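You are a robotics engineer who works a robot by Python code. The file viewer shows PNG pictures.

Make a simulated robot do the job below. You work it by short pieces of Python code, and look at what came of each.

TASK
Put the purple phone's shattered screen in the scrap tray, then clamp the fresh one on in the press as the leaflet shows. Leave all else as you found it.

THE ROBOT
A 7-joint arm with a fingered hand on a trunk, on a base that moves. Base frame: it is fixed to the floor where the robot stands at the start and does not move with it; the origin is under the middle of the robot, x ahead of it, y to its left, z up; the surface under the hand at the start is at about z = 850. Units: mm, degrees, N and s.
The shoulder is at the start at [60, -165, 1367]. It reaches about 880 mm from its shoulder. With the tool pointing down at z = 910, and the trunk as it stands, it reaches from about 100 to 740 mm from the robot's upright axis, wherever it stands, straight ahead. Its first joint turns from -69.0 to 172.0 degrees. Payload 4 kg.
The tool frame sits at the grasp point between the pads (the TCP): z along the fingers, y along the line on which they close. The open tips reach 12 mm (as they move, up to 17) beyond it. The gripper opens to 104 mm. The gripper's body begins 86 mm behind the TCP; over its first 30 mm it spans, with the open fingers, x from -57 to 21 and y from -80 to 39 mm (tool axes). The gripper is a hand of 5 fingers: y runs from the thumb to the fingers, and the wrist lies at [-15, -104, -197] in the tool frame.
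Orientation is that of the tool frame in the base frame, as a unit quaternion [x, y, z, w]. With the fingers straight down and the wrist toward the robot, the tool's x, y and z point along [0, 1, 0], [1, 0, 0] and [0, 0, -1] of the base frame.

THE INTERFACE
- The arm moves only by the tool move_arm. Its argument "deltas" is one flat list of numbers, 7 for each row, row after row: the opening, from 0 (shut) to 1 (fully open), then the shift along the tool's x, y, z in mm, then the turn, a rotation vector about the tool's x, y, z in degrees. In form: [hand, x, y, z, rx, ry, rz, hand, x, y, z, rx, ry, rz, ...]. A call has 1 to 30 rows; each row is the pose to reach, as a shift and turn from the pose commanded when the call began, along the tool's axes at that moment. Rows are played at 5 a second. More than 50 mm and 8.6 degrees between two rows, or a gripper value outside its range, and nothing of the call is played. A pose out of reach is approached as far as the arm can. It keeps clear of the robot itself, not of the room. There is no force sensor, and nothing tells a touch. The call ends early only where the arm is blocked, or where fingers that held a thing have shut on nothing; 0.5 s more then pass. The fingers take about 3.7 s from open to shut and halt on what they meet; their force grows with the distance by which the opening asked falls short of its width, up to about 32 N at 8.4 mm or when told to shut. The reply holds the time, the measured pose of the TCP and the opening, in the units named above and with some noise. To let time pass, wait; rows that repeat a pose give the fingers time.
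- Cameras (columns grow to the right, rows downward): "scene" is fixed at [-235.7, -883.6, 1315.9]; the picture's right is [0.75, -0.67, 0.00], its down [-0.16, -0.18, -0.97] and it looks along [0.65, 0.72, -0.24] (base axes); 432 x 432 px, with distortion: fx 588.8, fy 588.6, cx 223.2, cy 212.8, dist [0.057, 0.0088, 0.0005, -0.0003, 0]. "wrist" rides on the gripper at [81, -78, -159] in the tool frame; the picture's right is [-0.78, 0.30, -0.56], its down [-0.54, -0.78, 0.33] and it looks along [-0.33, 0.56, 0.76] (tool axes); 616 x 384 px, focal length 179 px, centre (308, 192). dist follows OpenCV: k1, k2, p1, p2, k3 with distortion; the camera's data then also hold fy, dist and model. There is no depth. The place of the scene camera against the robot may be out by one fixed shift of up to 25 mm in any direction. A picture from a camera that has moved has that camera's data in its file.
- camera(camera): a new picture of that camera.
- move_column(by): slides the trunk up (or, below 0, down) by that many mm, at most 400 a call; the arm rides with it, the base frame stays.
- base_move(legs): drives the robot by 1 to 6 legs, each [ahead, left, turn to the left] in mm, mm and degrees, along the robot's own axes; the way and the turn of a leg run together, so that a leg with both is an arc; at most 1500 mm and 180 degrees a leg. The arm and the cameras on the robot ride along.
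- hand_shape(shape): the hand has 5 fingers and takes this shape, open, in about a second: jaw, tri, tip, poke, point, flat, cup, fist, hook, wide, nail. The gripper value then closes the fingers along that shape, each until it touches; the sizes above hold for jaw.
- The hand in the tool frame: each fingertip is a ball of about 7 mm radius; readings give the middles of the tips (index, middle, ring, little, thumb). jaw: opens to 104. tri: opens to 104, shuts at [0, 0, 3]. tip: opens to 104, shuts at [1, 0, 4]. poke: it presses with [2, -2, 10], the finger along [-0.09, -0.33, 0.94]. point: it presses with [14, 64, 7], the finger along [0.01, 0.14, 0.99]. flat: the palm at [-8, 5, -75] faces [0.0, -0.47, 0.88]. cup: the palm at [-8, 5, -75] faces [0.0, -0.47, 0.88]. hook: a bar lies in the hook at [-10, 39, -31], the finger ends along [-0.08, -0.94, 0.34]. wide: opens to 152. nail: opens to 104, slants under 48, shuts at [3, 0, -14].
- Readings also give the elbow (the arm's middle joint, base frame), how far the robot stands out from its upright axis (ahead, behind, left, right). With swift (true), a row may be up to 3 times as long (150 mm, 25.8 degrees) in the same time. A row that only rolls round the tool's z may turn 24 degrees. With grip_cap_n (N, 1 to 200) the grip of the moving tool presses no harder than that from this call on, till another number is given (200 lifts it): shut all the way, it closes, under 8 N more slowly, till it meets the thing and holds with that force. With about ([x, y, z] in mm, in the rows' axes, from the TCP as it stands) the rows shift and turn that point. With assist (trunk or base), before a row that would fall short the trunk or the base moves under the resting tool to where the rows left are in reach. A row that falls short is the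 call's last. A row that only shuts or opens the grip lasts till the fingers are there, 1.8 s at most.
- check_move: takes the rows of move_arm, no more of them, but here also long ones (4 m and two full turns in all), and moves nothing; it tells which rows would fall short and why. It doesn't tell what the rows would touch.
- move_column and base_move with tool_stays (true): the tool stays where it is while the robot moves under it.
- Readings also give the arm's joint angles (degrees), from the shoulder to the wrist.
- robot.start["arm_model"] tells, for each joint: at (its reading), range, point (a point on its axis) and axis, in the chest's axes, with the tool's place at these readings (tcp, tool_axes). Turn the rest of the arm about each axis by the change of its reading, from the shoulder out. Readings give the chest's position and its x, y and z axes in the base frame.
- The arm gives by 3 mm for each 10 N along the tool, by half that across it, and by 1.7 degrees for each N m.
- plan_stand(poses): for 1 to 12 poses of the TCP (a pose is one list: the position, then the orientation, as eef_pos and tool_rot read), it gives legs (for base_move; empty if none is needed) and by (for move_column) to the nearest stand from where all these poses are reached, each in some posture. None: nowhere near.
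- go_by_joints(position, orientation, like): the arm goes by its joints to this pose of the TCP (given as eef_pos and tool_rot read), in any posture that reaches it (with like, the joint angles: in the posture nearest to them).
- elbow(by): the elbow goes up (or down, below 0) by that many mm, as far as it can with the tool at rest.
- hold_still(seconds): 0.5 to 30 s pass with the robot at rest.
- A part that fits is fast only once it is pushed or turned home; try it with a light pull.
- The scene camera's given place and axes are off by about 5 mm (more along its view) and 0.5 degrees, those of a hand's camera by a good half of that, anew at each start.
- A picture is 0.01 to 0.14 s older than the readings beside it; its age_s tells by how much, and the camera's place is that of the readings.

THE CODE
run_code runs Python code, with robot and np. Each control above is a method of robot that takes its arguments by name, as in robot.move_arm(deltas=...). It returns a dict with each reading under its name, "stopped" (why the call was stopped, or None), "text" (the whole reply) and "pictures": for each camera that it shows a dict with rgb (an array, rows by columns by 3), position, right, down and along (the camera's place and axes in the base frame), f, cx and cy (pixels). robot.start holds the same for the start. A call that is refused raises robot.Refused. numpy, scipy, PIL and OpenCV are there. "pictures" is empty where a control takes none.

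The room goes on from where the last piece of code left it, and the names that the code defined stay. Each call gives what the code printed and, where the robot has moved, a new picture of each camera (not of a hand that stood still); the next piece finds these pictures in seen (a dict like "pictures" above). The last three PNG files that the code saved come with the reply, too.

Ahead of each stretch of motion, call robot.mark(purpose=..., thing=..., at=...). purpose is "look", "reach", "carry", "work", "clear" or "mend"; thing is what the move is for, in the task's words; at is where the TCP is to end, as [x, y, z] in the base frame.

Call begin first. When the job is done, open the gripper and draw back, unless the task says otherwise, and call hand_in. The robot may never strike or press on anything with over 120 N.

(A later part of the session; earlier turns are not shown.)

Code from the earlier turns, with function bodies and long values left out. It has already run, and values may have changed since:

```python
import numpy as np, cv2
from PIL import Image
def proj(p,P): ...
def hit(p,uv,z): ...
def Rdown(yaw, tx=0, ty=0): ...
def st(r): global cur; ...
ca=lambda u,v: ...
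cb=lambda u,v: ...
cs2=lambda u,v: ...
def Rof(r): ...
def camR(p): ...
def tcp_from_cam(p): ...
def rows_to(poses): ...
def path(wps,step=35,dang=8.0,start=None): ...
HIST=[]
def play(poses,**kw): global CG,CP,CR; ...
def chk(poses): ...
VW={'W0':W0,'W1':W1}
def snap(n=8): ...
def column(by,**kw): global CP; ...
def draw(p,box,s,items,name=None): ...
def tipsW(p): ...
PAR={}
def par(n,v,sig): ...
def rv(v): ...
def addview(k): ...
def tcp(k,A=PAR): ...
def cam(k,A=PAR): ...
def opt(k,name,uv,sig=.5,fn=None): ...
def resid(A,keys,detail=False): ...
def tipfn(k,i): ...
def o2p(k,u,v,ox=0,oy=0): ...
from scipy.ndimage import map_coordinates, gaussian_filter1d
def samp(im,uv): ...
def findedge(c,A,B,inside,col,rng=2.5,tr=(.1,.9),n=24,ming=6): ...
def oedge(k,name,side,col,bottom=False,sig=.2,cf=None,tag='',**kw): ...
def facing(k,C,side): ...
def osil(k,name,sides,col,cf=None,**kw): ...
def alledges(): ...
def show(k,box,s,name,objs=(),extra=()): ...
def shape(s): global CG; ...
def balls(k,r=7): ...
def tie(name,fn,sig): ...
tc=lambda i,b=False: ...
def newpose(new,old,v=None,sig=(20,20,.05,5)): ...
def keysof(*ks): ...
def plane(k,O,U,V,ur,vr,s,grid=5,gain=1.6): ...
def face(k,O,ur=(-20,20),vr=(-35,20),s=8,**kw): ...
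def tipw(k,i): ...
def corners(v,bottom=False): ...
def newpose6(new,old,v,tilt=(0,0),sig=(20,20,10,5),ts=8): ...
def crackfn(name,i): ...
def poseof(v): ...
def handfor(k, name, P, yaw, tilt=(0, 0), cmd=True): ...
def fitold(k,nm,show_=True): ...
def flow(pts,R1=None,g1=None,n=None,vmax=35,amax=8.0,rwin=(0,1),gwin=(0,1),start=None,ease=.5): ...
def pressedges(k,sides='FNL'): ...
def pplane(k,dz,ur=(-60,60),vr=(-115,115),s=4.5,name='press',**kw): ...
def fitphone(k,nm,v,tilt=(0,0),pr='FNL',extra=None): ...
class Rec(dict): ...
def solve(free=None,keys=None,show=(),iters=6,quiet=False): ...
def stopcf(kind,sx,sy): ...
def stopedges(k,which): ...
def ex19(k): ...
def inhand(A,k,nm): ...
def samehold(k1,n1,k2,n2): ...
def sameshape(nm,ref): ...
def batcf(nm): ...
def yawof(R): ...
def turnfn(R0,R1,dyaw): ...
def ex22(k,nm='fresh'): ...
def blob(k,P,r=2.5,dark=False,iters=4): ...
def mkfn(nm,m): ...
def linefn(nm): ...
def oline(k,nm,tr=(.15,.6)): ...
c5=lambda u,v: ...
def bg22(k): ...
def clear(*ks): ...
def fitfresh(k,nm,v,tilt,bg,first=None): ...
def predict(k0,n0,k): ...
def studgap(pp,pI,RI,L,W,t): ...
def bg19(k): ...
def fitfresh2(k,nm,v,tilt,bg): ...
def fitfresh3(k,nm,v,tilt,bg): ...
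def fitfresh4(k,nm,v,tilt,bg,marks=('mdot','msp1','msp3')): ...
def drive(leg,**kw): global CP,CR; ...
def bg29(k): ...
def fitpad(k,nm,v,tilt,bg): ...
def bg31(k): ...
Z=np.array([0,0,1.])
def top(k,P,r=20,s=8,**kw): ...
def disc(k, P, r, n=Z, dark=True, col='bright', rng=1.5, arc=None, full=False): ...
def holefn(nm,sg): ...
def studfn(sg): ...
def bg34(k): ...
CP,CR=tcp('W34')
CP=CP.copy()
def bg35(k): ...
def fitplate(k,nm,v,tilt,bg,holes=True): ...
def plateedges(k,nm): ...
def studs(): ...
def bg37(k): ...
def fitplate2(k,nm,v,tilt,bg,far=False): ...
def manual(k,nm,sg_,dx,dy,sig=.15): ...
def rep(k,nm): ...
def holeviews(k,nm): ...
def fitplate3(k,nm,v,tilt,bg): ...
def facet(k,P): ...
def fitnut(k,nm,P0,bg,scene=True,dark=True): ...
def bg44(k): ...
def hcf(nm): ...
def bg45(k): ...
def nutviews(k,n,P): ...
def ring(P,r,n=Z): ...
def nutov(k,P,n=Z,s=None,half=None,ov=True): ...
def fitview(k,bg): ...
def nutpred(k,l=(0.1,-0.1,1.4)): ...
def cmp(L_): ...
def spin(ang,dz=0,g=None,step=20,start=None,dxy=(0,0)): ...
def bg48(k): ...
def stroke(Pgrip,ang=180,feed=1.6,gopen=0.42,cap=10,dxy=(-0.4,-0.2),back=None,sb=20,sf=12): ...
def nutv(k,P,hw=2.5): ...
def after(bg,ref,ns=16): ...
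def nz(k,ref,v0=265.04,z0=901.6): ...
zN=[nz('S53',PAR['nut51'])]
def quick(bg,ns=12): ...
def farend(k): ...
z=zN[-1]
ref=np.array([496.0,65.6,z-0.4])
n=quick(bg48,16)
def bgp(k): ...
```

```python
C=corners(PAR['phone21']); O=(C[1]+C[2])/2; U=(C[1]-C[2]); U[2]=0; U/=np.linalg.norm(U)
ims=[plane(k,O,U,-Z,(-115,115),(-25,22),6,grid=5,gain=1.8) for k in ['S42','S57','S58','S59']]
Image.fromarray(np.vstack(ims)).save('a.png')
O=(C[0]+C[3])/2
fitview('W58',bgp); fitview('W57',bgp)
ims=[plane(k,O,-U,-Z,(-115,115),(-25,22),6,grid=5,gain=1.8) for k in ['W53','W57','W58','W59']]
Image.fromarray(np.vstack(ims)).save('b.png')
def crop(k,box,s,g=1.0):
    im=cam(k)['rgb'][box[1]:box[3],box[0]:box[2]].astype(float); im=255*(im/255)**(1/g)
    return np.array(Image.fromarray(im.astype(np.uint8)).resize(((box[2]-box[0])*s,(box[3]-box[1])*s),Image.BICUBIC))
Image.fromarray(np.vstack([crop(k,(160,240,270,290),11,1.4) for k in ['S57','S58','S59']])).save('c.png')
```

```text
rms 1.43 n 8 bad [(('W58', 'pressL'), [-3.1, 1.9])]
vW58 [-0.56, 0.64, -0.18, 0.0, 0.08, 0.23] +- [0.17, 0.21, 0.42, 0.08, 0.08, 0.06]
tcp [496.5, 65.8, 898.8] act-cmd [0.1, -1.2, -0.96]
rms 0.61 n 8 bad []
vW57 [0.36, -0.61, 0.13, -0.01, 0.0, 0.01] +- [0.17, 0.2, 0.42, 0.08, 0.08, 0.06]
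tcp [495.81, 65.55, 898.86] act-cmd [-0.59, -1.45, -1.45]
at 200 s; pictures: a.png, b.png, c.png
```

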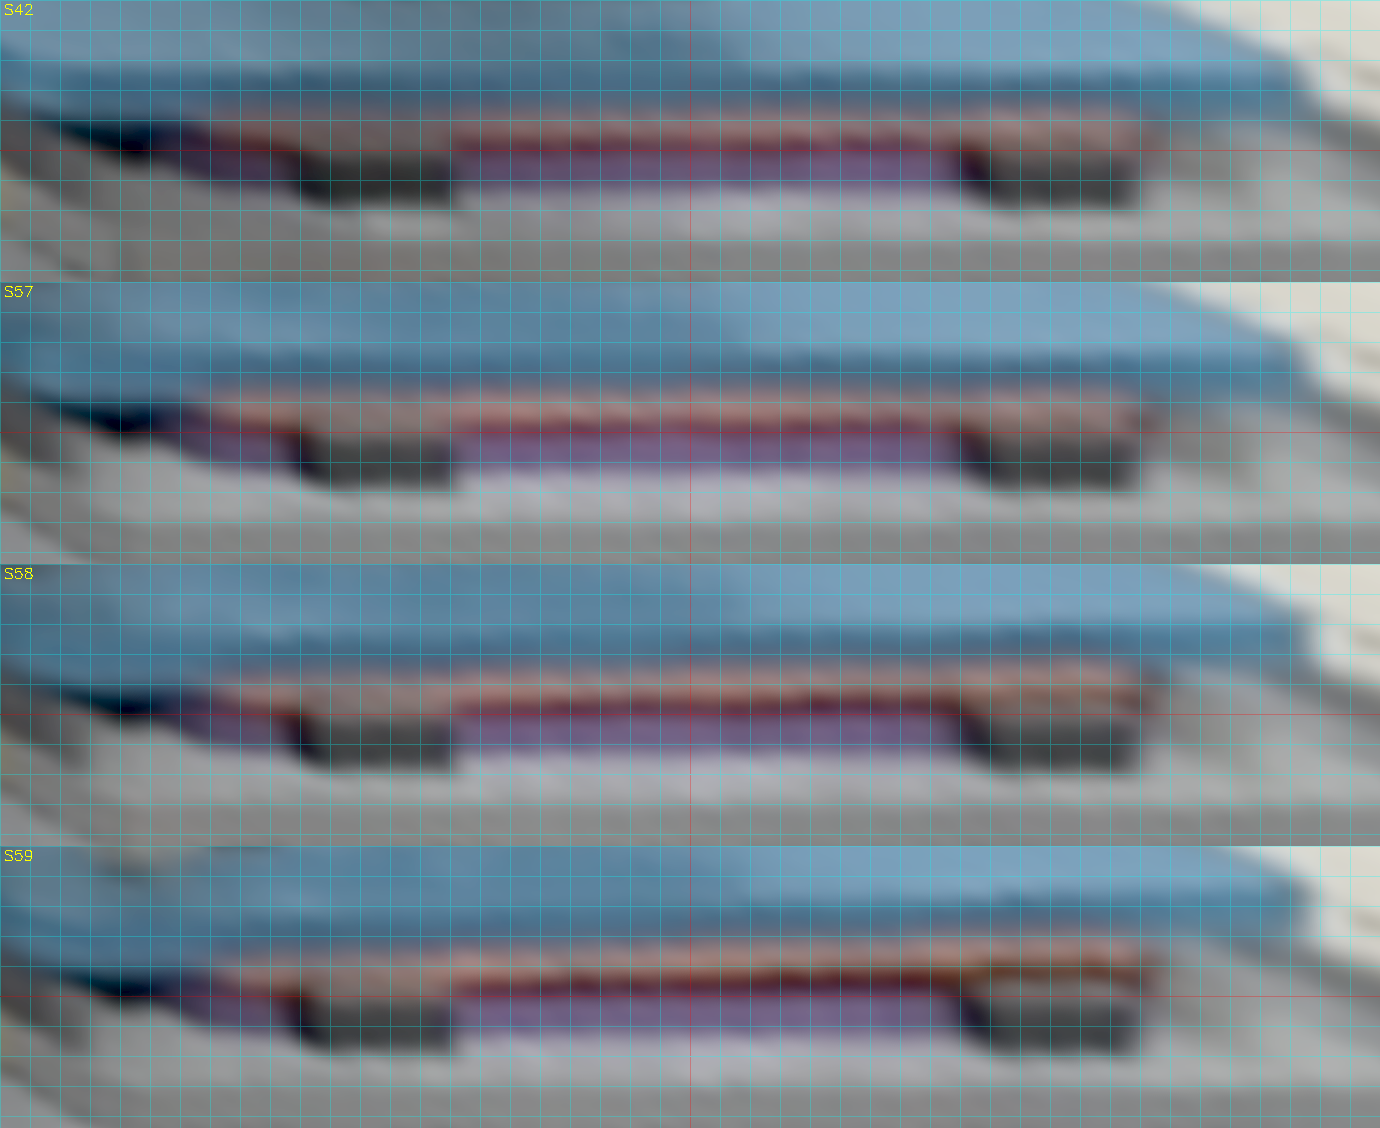

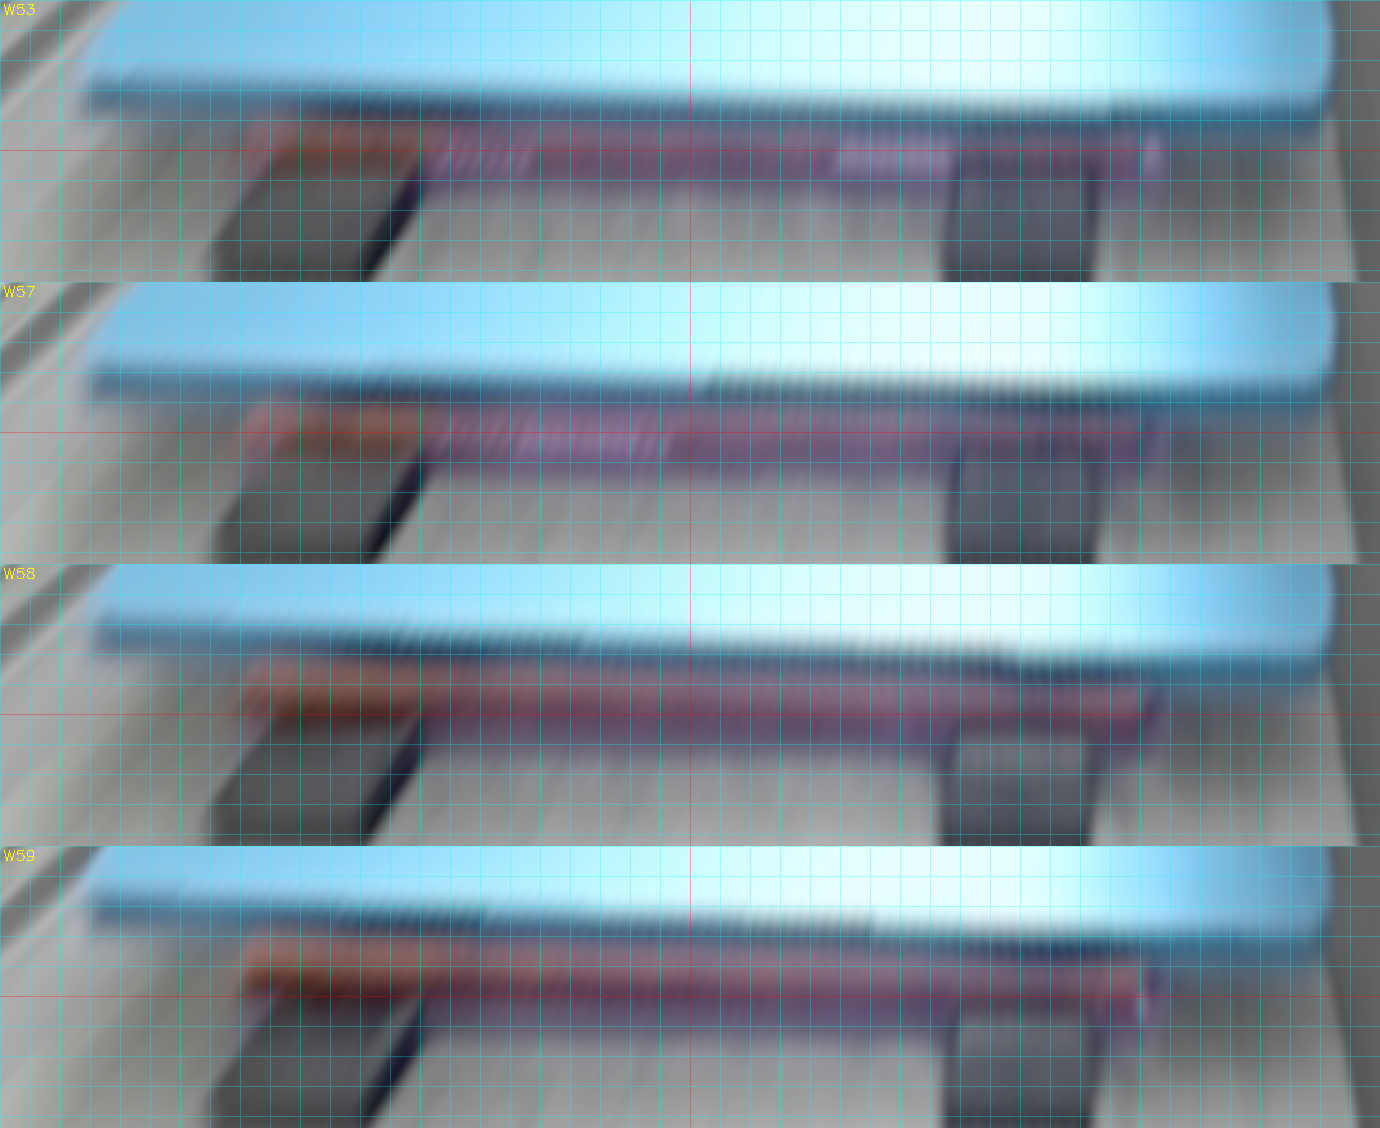

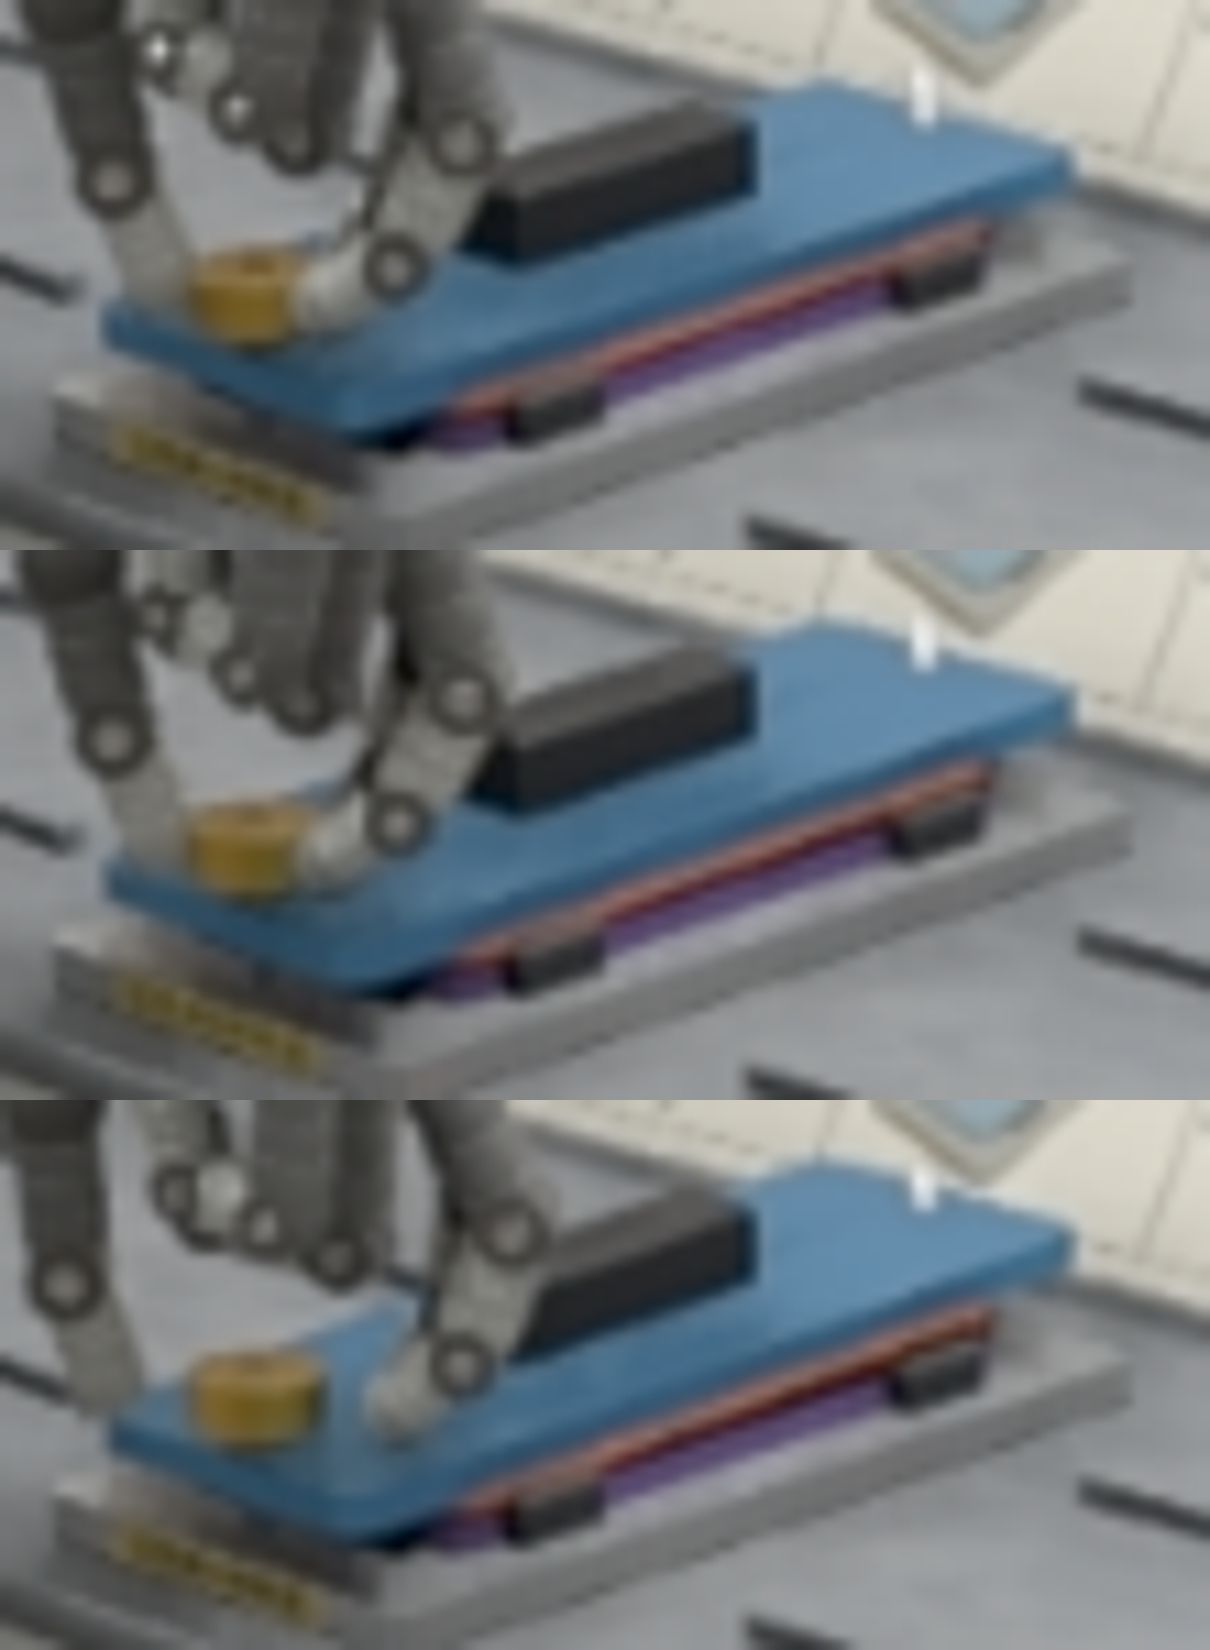

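```python
Pg=np.array([496.0,67.2,900.6])
robot.mark(purpose='mend',thing='first nut of the press',at=Pg.tolist())
p0=[(Pg,CR,0.36),(Pg,CR,0.0)]
ps=p0+spin(-96,dz=0.0,step=12,start=p0[-1],dxy=(0.5,0))
r=play(ps,grip_cap_n=10)
n=quick(bg48,16); print(nz('S'+n,np.array([496.0,65.6,898])),farend('S'+n))
Image.fromarray(np.vstack([crop(k,(160,240,270,290),11,1.4) for k in ['S57','S59','S'+n]])).save('c.png')
show('W'+n,(208,102,458,332),4,'b.png')
```

```text
t 203.6 pos [497.0, 64.7, 899.3] rot [0.375, 0.927, 0.001, 0.003] w 18.1 stopped None
  q [93.7, 51.7, -125.7, 134.7, 28.7, -44.8, 68.6] base [108.1, 91.1, 4.8] chest [107.9, 88.2, 1233.7]
  rows 10 meas-cmd [ 0.5 -2.5 -1.3] [-0.02, -0.36, -0.05]
  tips [[9.5, 16.0, 3.4], [-9.3, 15.7, 4.1], [-24.4, -4.7, -65.3], [-37.0, -6.7, -70.2], [1.7, -19.3, 2.8]]
view 60
897.9534675615214 [-6.3, -6.3]
at 204 s; pictures: scene, wrist, c.png, b.png
```

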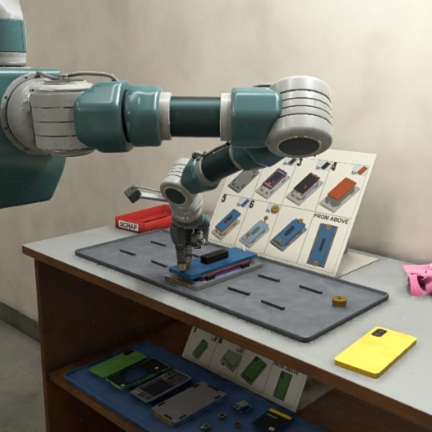

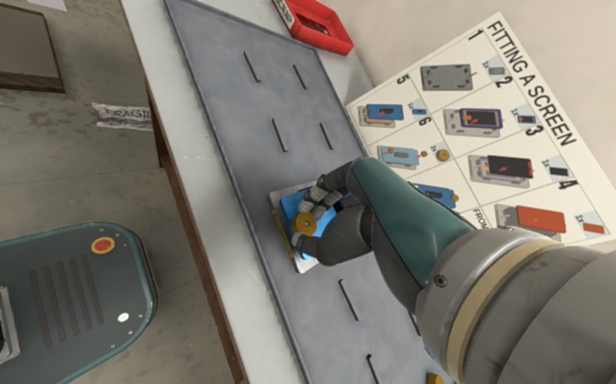

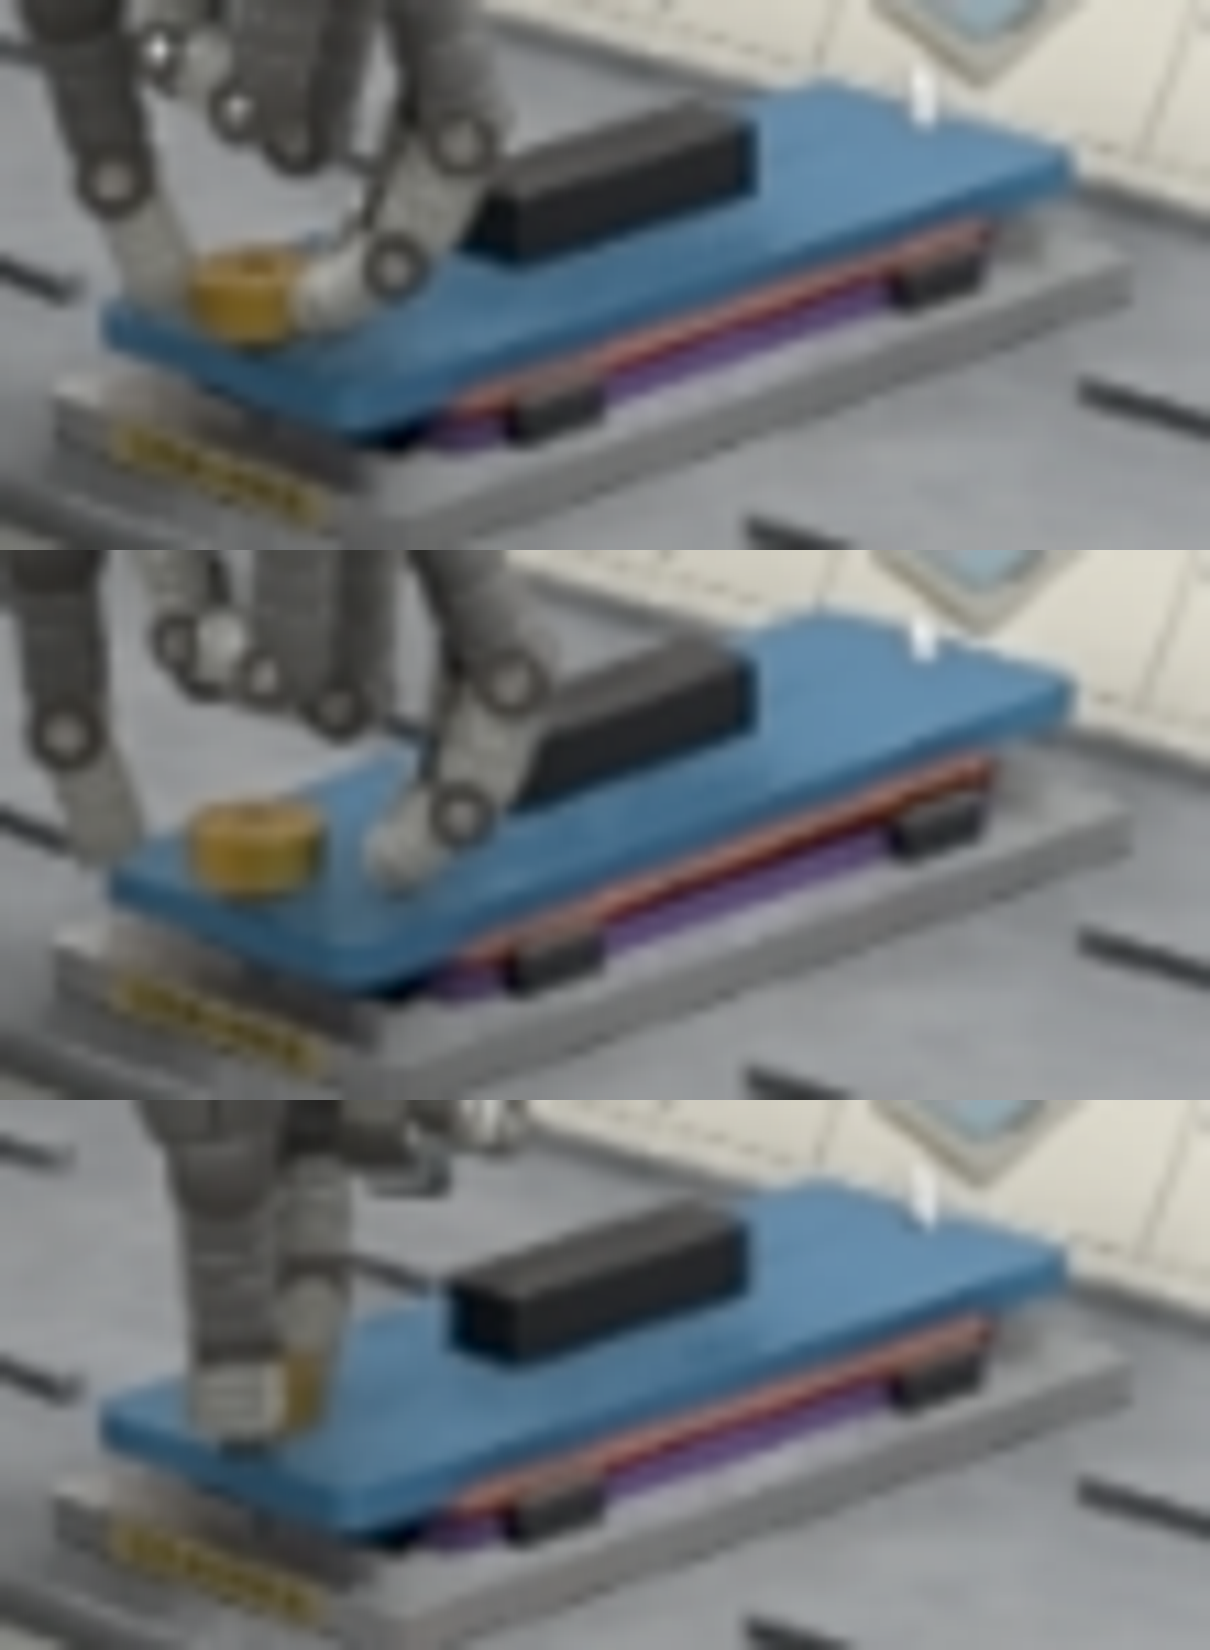

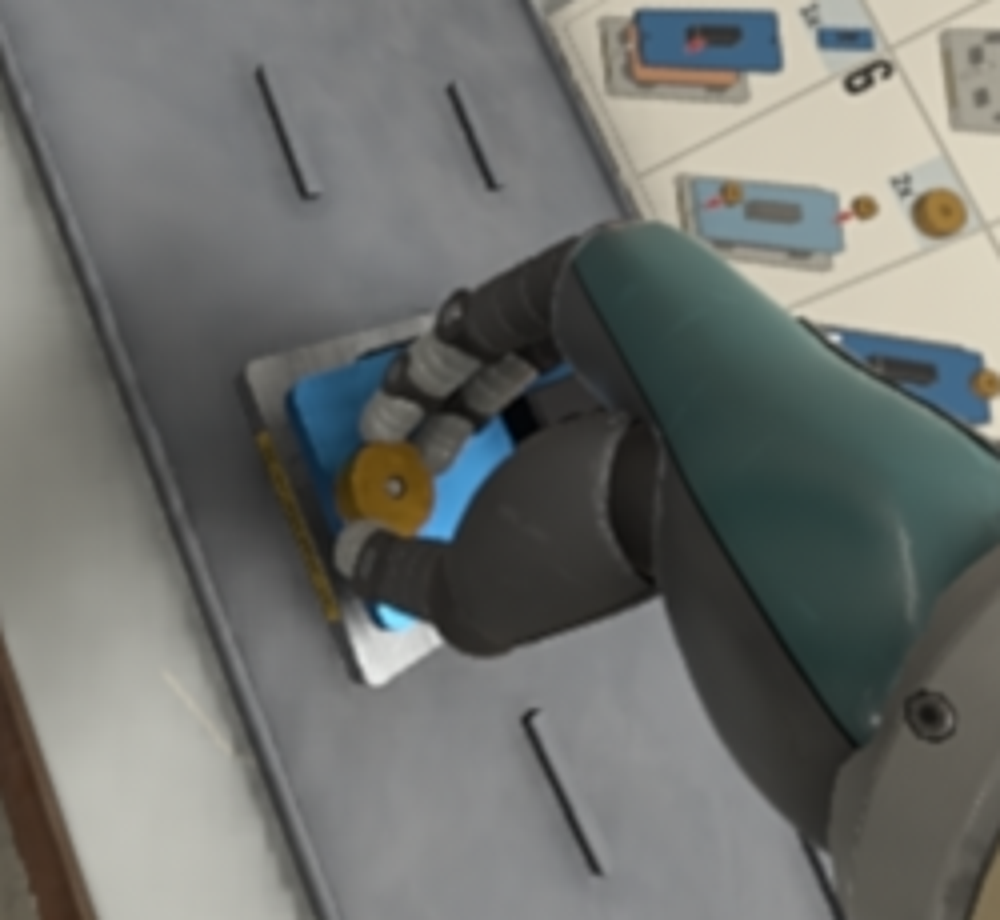

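```python
for h in HIST[-20:-14]: print(h[0].round(2), round(yawof(h[1]),1), h[2]['eef_pos'], h[2]['grip_width'], h[2].get('joint angles'))
R1=Rdown(109.9); Pn=PAR['nutF']+R1@[0,1.2,-2.4]+[0.6,1.2,0]; print(Pn)
p0=[(CP.copy(),CR,0.42)]
ps=p0+flow([CP+[0,0,32],np.array([540,-20,940.]),Pn+[-10,25,50],Pn+[0,0,18]],R1,0.42,start=p0[-1],rwin=(.12,.9))
for p in ps: print(p[0].round(1),round(yawof(p[1]),1),p[2])
chk(ps+[(Pn,R1,0.42)])
```

```text
[591.  70. 932.] 93.4 [590.0, 69.3, 931.4] 43.2 [92.1, 47.1, -112.4, 102.1, 117.7, -40.9, -52.1]
[ 573.8 -232.8  869.7] 109.7 [571.8, -234.3, 869.6] 43.3 [81.0, 69.7, -108.5, 77.9, 131.5, -72.6, -112.3]
[ 574.1 -232.7  869.7] 109.7 [572.3, -234.5, 869.3] 21.1 [81.0, 69.6, -108.4, 77.7, 131.5, -72.6, -112.3]
[ 574.1 -232.7  891.7] 109.7 [573.7, -233.0, 891.4] 20.6 [83.2, 71.1, -107.1, 79.9, 130.3, -74.8, -109.6]
[496.5  67.2 911.2] 130.0 [496.0, 66.7, 911.6] 20.6 [88.4, 45.6, -110.0, 108.6, 120.4, -57.0, -78.5]
[496.5  67.2 905.6] 130.0 [496.9, 65.8, 905.9] 20.2 [87.6, 45.4, -110.0, 108.1, 120.1, -56.8, -78.9]
[ 653.4 -226.6  869.6]
[496.5  67.2 900.6] 46.0 0.42
[496.5  67.2 908.9] 46.0 0.42
[496.5  67.2 917.6] 46.0 0.42
[496.5  67.2 926.1] 46.0 0.42
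[496.5  67.2 932.1] 46.0 0.42
[497.6  64.8 934.3] 48.3 0.42
[502.5  54.9 936.3] 52.1 0.42
[511.4  36.8 938.1] 56.3 0.42
[523.5  12.4 939.4] 61.0 0.42
[536.7 -13.6 940. ] 66.2 0.42
[549.8 -38.  939.8] 71.6 0.42
[565.7 -65.7 938.7] 77.1 0.42
[583.1 -95.1 936.8] 82.7 0.42
[ 600.1 -123.7  934.1] 88.1 0.42
[ 615.4 -149.5  930.9] 93.2 0.42
[ 627.7 -171.1  927.4] 98.0 0.42
[ 636.8 -187.9  923.7] 102.2 0.42
[ 642.7 -200.   920.2] 105.9 0.42
[ 646.4 -208.5  915.4] 109.1 0.42
[ 649.1 -214.9  908.3] 109.9 0.42
[ 651.  -219.7  900.9] 109.9 0.42
[ 652.4 -223.5  894. ] 109.9 0.42
[ 653.4 -226.6  887.6] 109.9 0.42
every row is in reach
fingertips at the last pose, as now bent (base frame): [[639.0, -216.0, 865.0], [656.0, -210.0, 865.0], [678.0, -224.0, 935.0], [690.0, -221.0, 940.0], [658.0, -246.0, 866.0]]
at 204 s; pictures: scene, wrist
```

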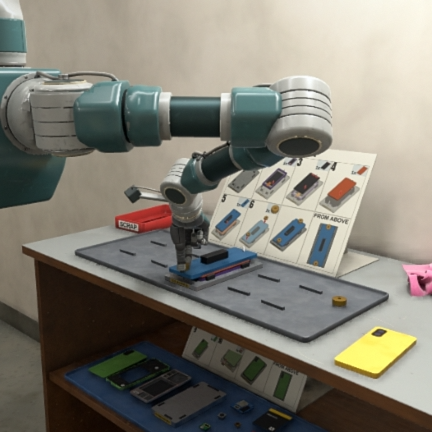

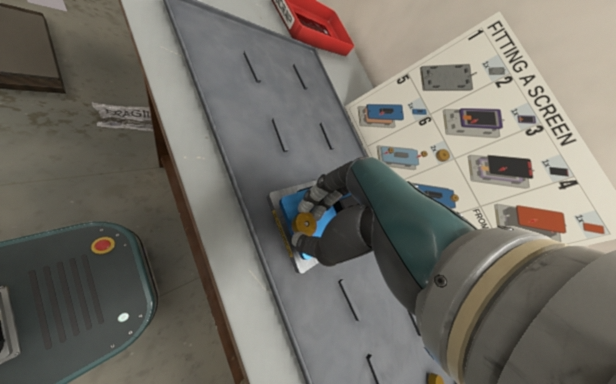

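```python
Pn=PAR['nutF']+R1@[0,1.2,-2.4]+[1.0,1.2,0]
robot.mark(purpose='clear',thing='first nut of the press',at=[float(x) for x in CP.round(1)])
r=play([(CP.copy(),CR,0.42)])
n=quick(bg48,12); print(nz('S'+n,np.array([496.0,65.6,898])),farend('S'+n))
if farend('S'+n)[0]<-5.3:
    robot.mark(purpose='reach',thing='second nut of the press',at=[float(x) for x in Pn.round(1)])
    ps=flow([CP+[0,0,22],np.array([535,-10,940.]),Pn+[-8,18,52],Pn+[0,0,20],Pn],R1,0.42,rwin=(.1,.8),vmax=42)
    r=play(ps)
    n=quick(bg48,12); k='W'+n; print(nz('S'+n,np.array([496.0,65.6,898])),farend('S'+n))
    fitview(k,bg44); P,R=tcp(k); print('nut in hand',((PAR['nutF']-P)@R).round(2).tolist(),facet(k,PAR['nutF']))
    show(k,(258,172,358,272),8,'a.png',extra=balls(k))
Image.fromarray(np.vstack([crop(k,(160,240,270,290),11,1.4) for k in ['S44','S59','S'+n]])).save('c.png')
```

```text
t 205.3 pos [497.0, 64.9, 899.5] rot [0.376, 0.927, 0.002, 0.003] w 43.6 stopped None
  q [93.6, 51.9, -125.7, 134.8, 28.6, -44.9, 68.7] base [108.1, 91.1, 4.8] chest [108.3, 88.7, 1233.7]
  rows 1 meas-cmd [ 0.5 -2.3 -1.1] [0.08, -0.4, -0.16]
  tips [[8.2, 28.4, 4.2], [-9.2, 28.0, 4.4], [-24.3, -6.8, -55.3], [-36.8, -8.5, -62.4], [0.0, -30.8, 2.7]]
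view 61
897.4165548098435 [-4.65, -6.1]
at 206 s; pictures: scene, wrist, c.png
```

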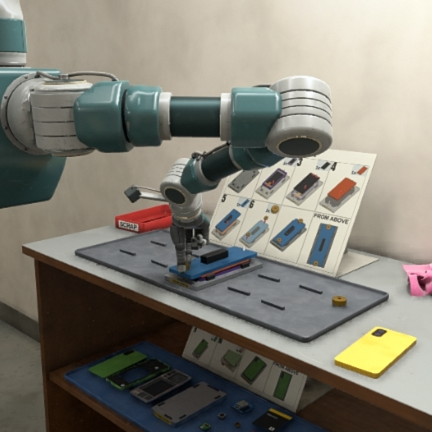

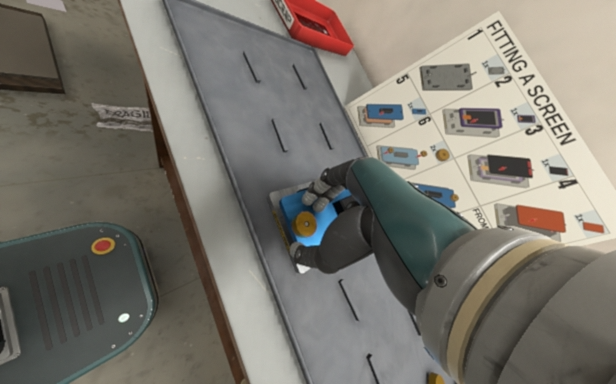

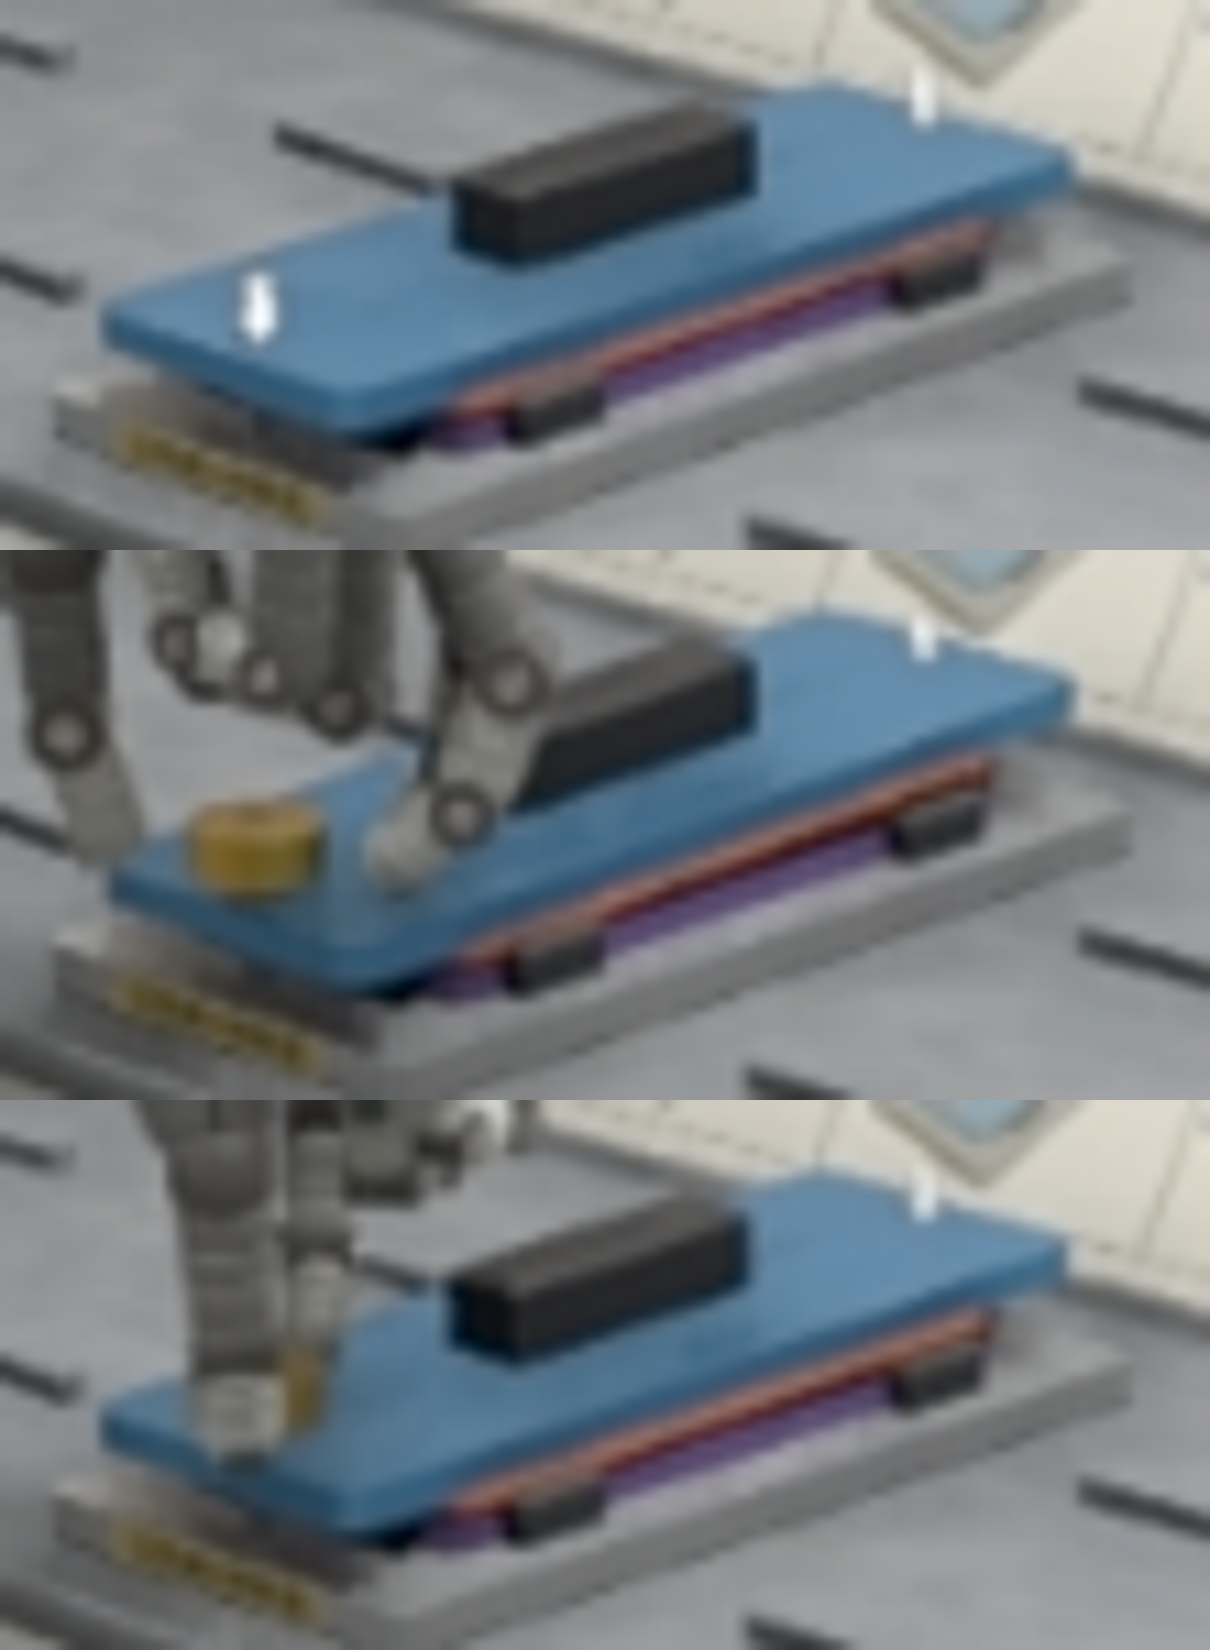

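```python
robot.mark(purpose='reach',thing='second nut of the press',at=[float(x) for x in Pn.round(1)])
ps=flow([CP+[0,0,22],np.array([535,-10,940.]),Pn+[-8,18,52],Pn+[0,0,20],Pn],R1,0.42,rwin=(.1,.8),vmax=42)
print(len(ps),[p[0].round(0).tolist() for p in ps[:6]+ps[-7:]])
r=play(ps)
n=quick(bg48,12); k='W'+n; print(nz('S'+n,np.array([496.0,65.6,898])),farend('S'+n))
fitview(k,bg44); P,R=tcp(k); print('nut in hand',((PAR['nutF']-P)@R).round(2).tolist(),facet(k,PAR['nutF']))
show(k,(258,172,358,272),8,'a.png',extra=balls(k))
Image.fromarray(np.vstack([crop(k,(160,240,270,290),11,1.4) for k in ['S44','S59','S'+n]])).save('c.png')
```

```text
20 [[496.0, 67.0, 909.0], [496.0, 67.0, 917.0], [497.0, 67.0, 923.0], [499.0, 63.0, 928.0], [505.0, 51.0, 932.0], [515.0, 29.0, 937.0], [643.0, -204.0, 923.0], [649.0, -215.0, 917.0], [652.0, -223.0, 904.0], [654.0, -227.0, 892.0], [654.0, -227.0, 883.0], [654.0, -227.0, 876.0], [654.0, -227.0, 870.0]]
t 210.7 pos [653.5, -227.1, 869.5] rot [-0.172, 0.985, -0.001, 0.002] w 43.6 stopped None
  q [81.8, 55.4, -109.3, 56.5, 136.9, -79.2, -116.8] base [108.1, 91.1, 4.8] chest [107.6, 88.5, 1234.8]
  rows 20 meas-cmd [-0.3 -0.5 -0.1] [-0.07, -0.25, -0.09]
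  tips [[8.2, 28.4, 4.2], [-8.7, 29.8, 3.9], [-24.3, -6.8, -55.3], [-36.2, -8.4, -62.2], [0.0, -30.8, 2.7]]
view 62
898.5463087248323 [-4.5, -6.15]
rms 0.28 n 2 bad []
vW62 [-0.1, -0.39, -0.28, -0.0, 0.0, -0.0] +- [0.19, 0.27, 0.38, 0.08, 0.08, 0.08]
tcp [653.35, -227.82, 868.79] act-cmd [-0.45, -1.17, -0.84]
nut in hand [0.53, -1.04, 1.56] (np.float64(13.94), np.float64(0.13), 'face normal at', np.float64(19.1))
at 211 s; pictures: scene, wrist, a.png, c.png
```

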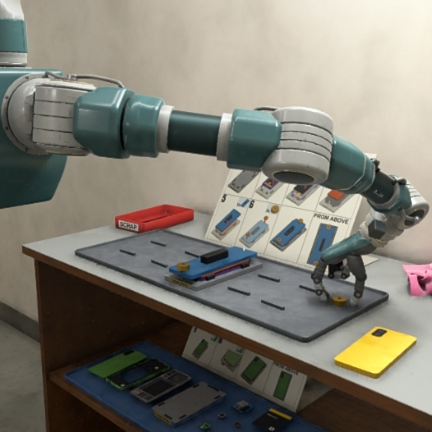

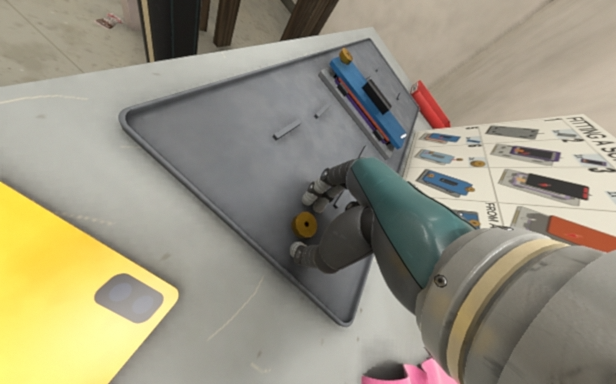

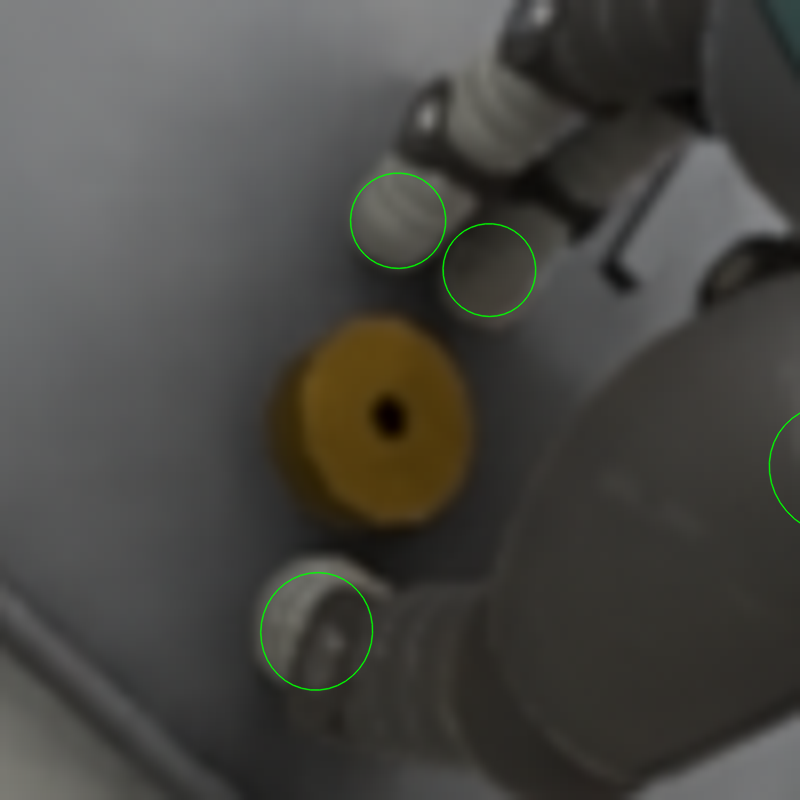

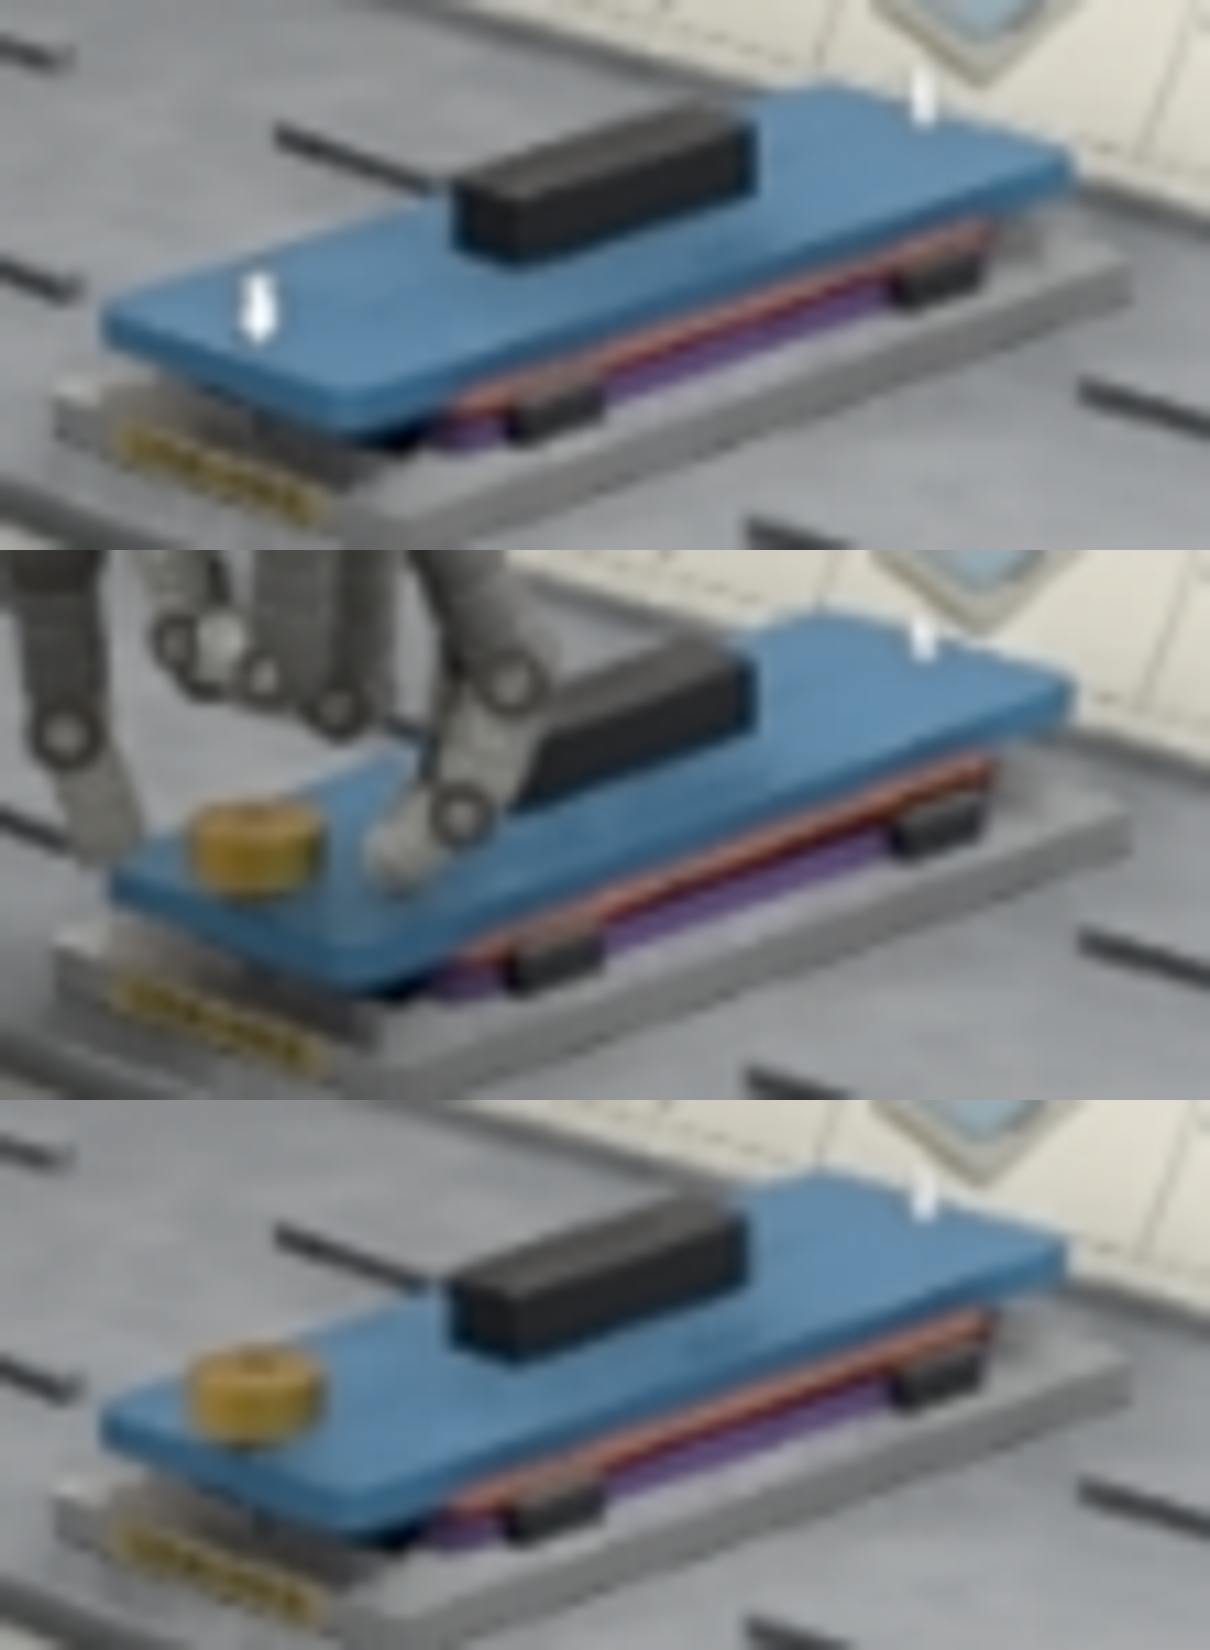

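```python
from scipy.optimize import least_squares
def tri(obs,P0): 
    s=least_squares(lambda P:np.concatenate([proj(cam(k),P[None])[0]-uv for k,uv in obs]),np.array(P0,float)); return s.x,np.abs(s.fun).max()
TL,e=tri([('S48',(241.0,139.7)),('W60',(500,12)),('W62',(581,113))],[850,250,1100]); print('TL',TL,e)
BL=hit(cam('W60'),np.array([346,106.]),850); BR=hit(cam('S48'),np.array([335.7,276.4]),850); print('BL',BL,'BR',BR)
nL=np.cross(BR-BL,TL-BL); nL/=np.linalg.norm(nL); nL*=-np.sign(nL[0]); print('normal',nL,'TR',TL+BR-BL,proj(cam('S48'),(TL+BR-BL)[None]))
Ps=np.array([689.1,80.3,899.5])
for yaw in (140,130,120,110,90,0,-40,-50,-60,-70,-80):
    R=Rdown(yaw); out=[]
    for nm,l in (('wrist',[-15,-104,-197]),('cam',[81,-78,-159]),('b1',[-58,-80,-100]),('b2',[24,-80,-100]),('b3',[-58,45,-60]),('b4',[24,60,-15]),('th',[0,-55,-20])):
        out.append('%s %.0f'%(nm,(Ps+R@l-BL)@nL))
    print(yaw,out)
print(robot.start['arm_model'])
```

```text
TL [ 883.7  296.9 1111.9] 1.0928239063607634
BL [757.7 298.5 850. ] BR [ 787.4 -118.   850. ]
normal [-0.9 -0.1  0.4] TR [ 913.4 -119.6 1111.9] [[376.3 155.4]]
140 ['wrist 106', 'cam 166', 'b1 52', 'b2 104', 'b3 116', 'b4 158', 'th 70']
130 ['wrist 116', 'cam 184', 'b1 56', 'b2 116', 'b3 105', 'b4 153', 'th 77']
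120 ['wrist 129', 'cam 201', 'b1 62', 'b2 128', 'b3 94', 'b4 147', 'th 84']
110 ['wrist 144', 'cam 217', 'b1 70', 'b2 141', 'b3 84', 'b4 139', 'th 92']
90 ['wrist 175', 'cam 244', 'b1 93', 'b2 167', 'b3 68', 'b4 121', 'th 109']
0 ['wrist 277', 'cam 231', 'b1 216', 'b2 211', 'b3 86', 'b4 48', 'th 155']
-40 ['wrist 259', 'cam 166', 'b1 229', 'b2 177', 'b3 130', 'b4 50', 'th 141']
-50 ['wrist 248', 'cam 148', 'b1 225', 'b2 165', 'b3 142', 'b4 54', 'th 135']
-60 ['wrist 235', 'cam 131', 'b1 219', 'b2 152', 'b3 152', 'b4 60', 'th 127']
-70 ['wrist 221', 'cam 115', 'b1 210', 'b2 139', 'b3 162', 'b4 68', 'th 119']
-80 ['wrist 205', 'cam 100', 'b1 200', 'b2 126', 'b3 171', 'b4 77', 'th 111']
{'at': [28.56, 80.03, -39.85, 105.88, 60.57, -48.58, 30.13], 'range': [[-66.0, 170.0], [-23.0, 147.0], [-147.0, 147.0], [2.0, 144.0], [-164.0, 164.0], [-115.0, 115.0], [-172.0, 172.0]], 'point': [[57.8, -89.7, 0.4], [57.8, -159.7, 0.6], [66.3, -260.2, -14.5], [105.5, -492.5, -53.4], [206.3, -472.4, -71.5], [405.7, -390.7, -101.6], [438.9, -391.0, -145.5]], 'axis': [[0.0, -1.0, 0.0039], [-0.8776, -0.0019, -0.4795], [0.083, -0.9855, -0.148], [0.1997, -0.1291, 0.9713], [0.9164, 0.3757, -0.1385], [0.4004, -0.8627, 0.3089], [0.6036, -0.0053, -0.7972]], 'slides': [False, False, False, False, False, False, False], 'tcp': [510.6, -377.0, -298.7], 'tool_axes': [[-0.0002, 1.0, -0.0068], [1.0, 0.0003, 0.0023], [0.0023, -0.0068, -1.0]]}
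at 211 s; pictures: none, as the robot has not moved
```

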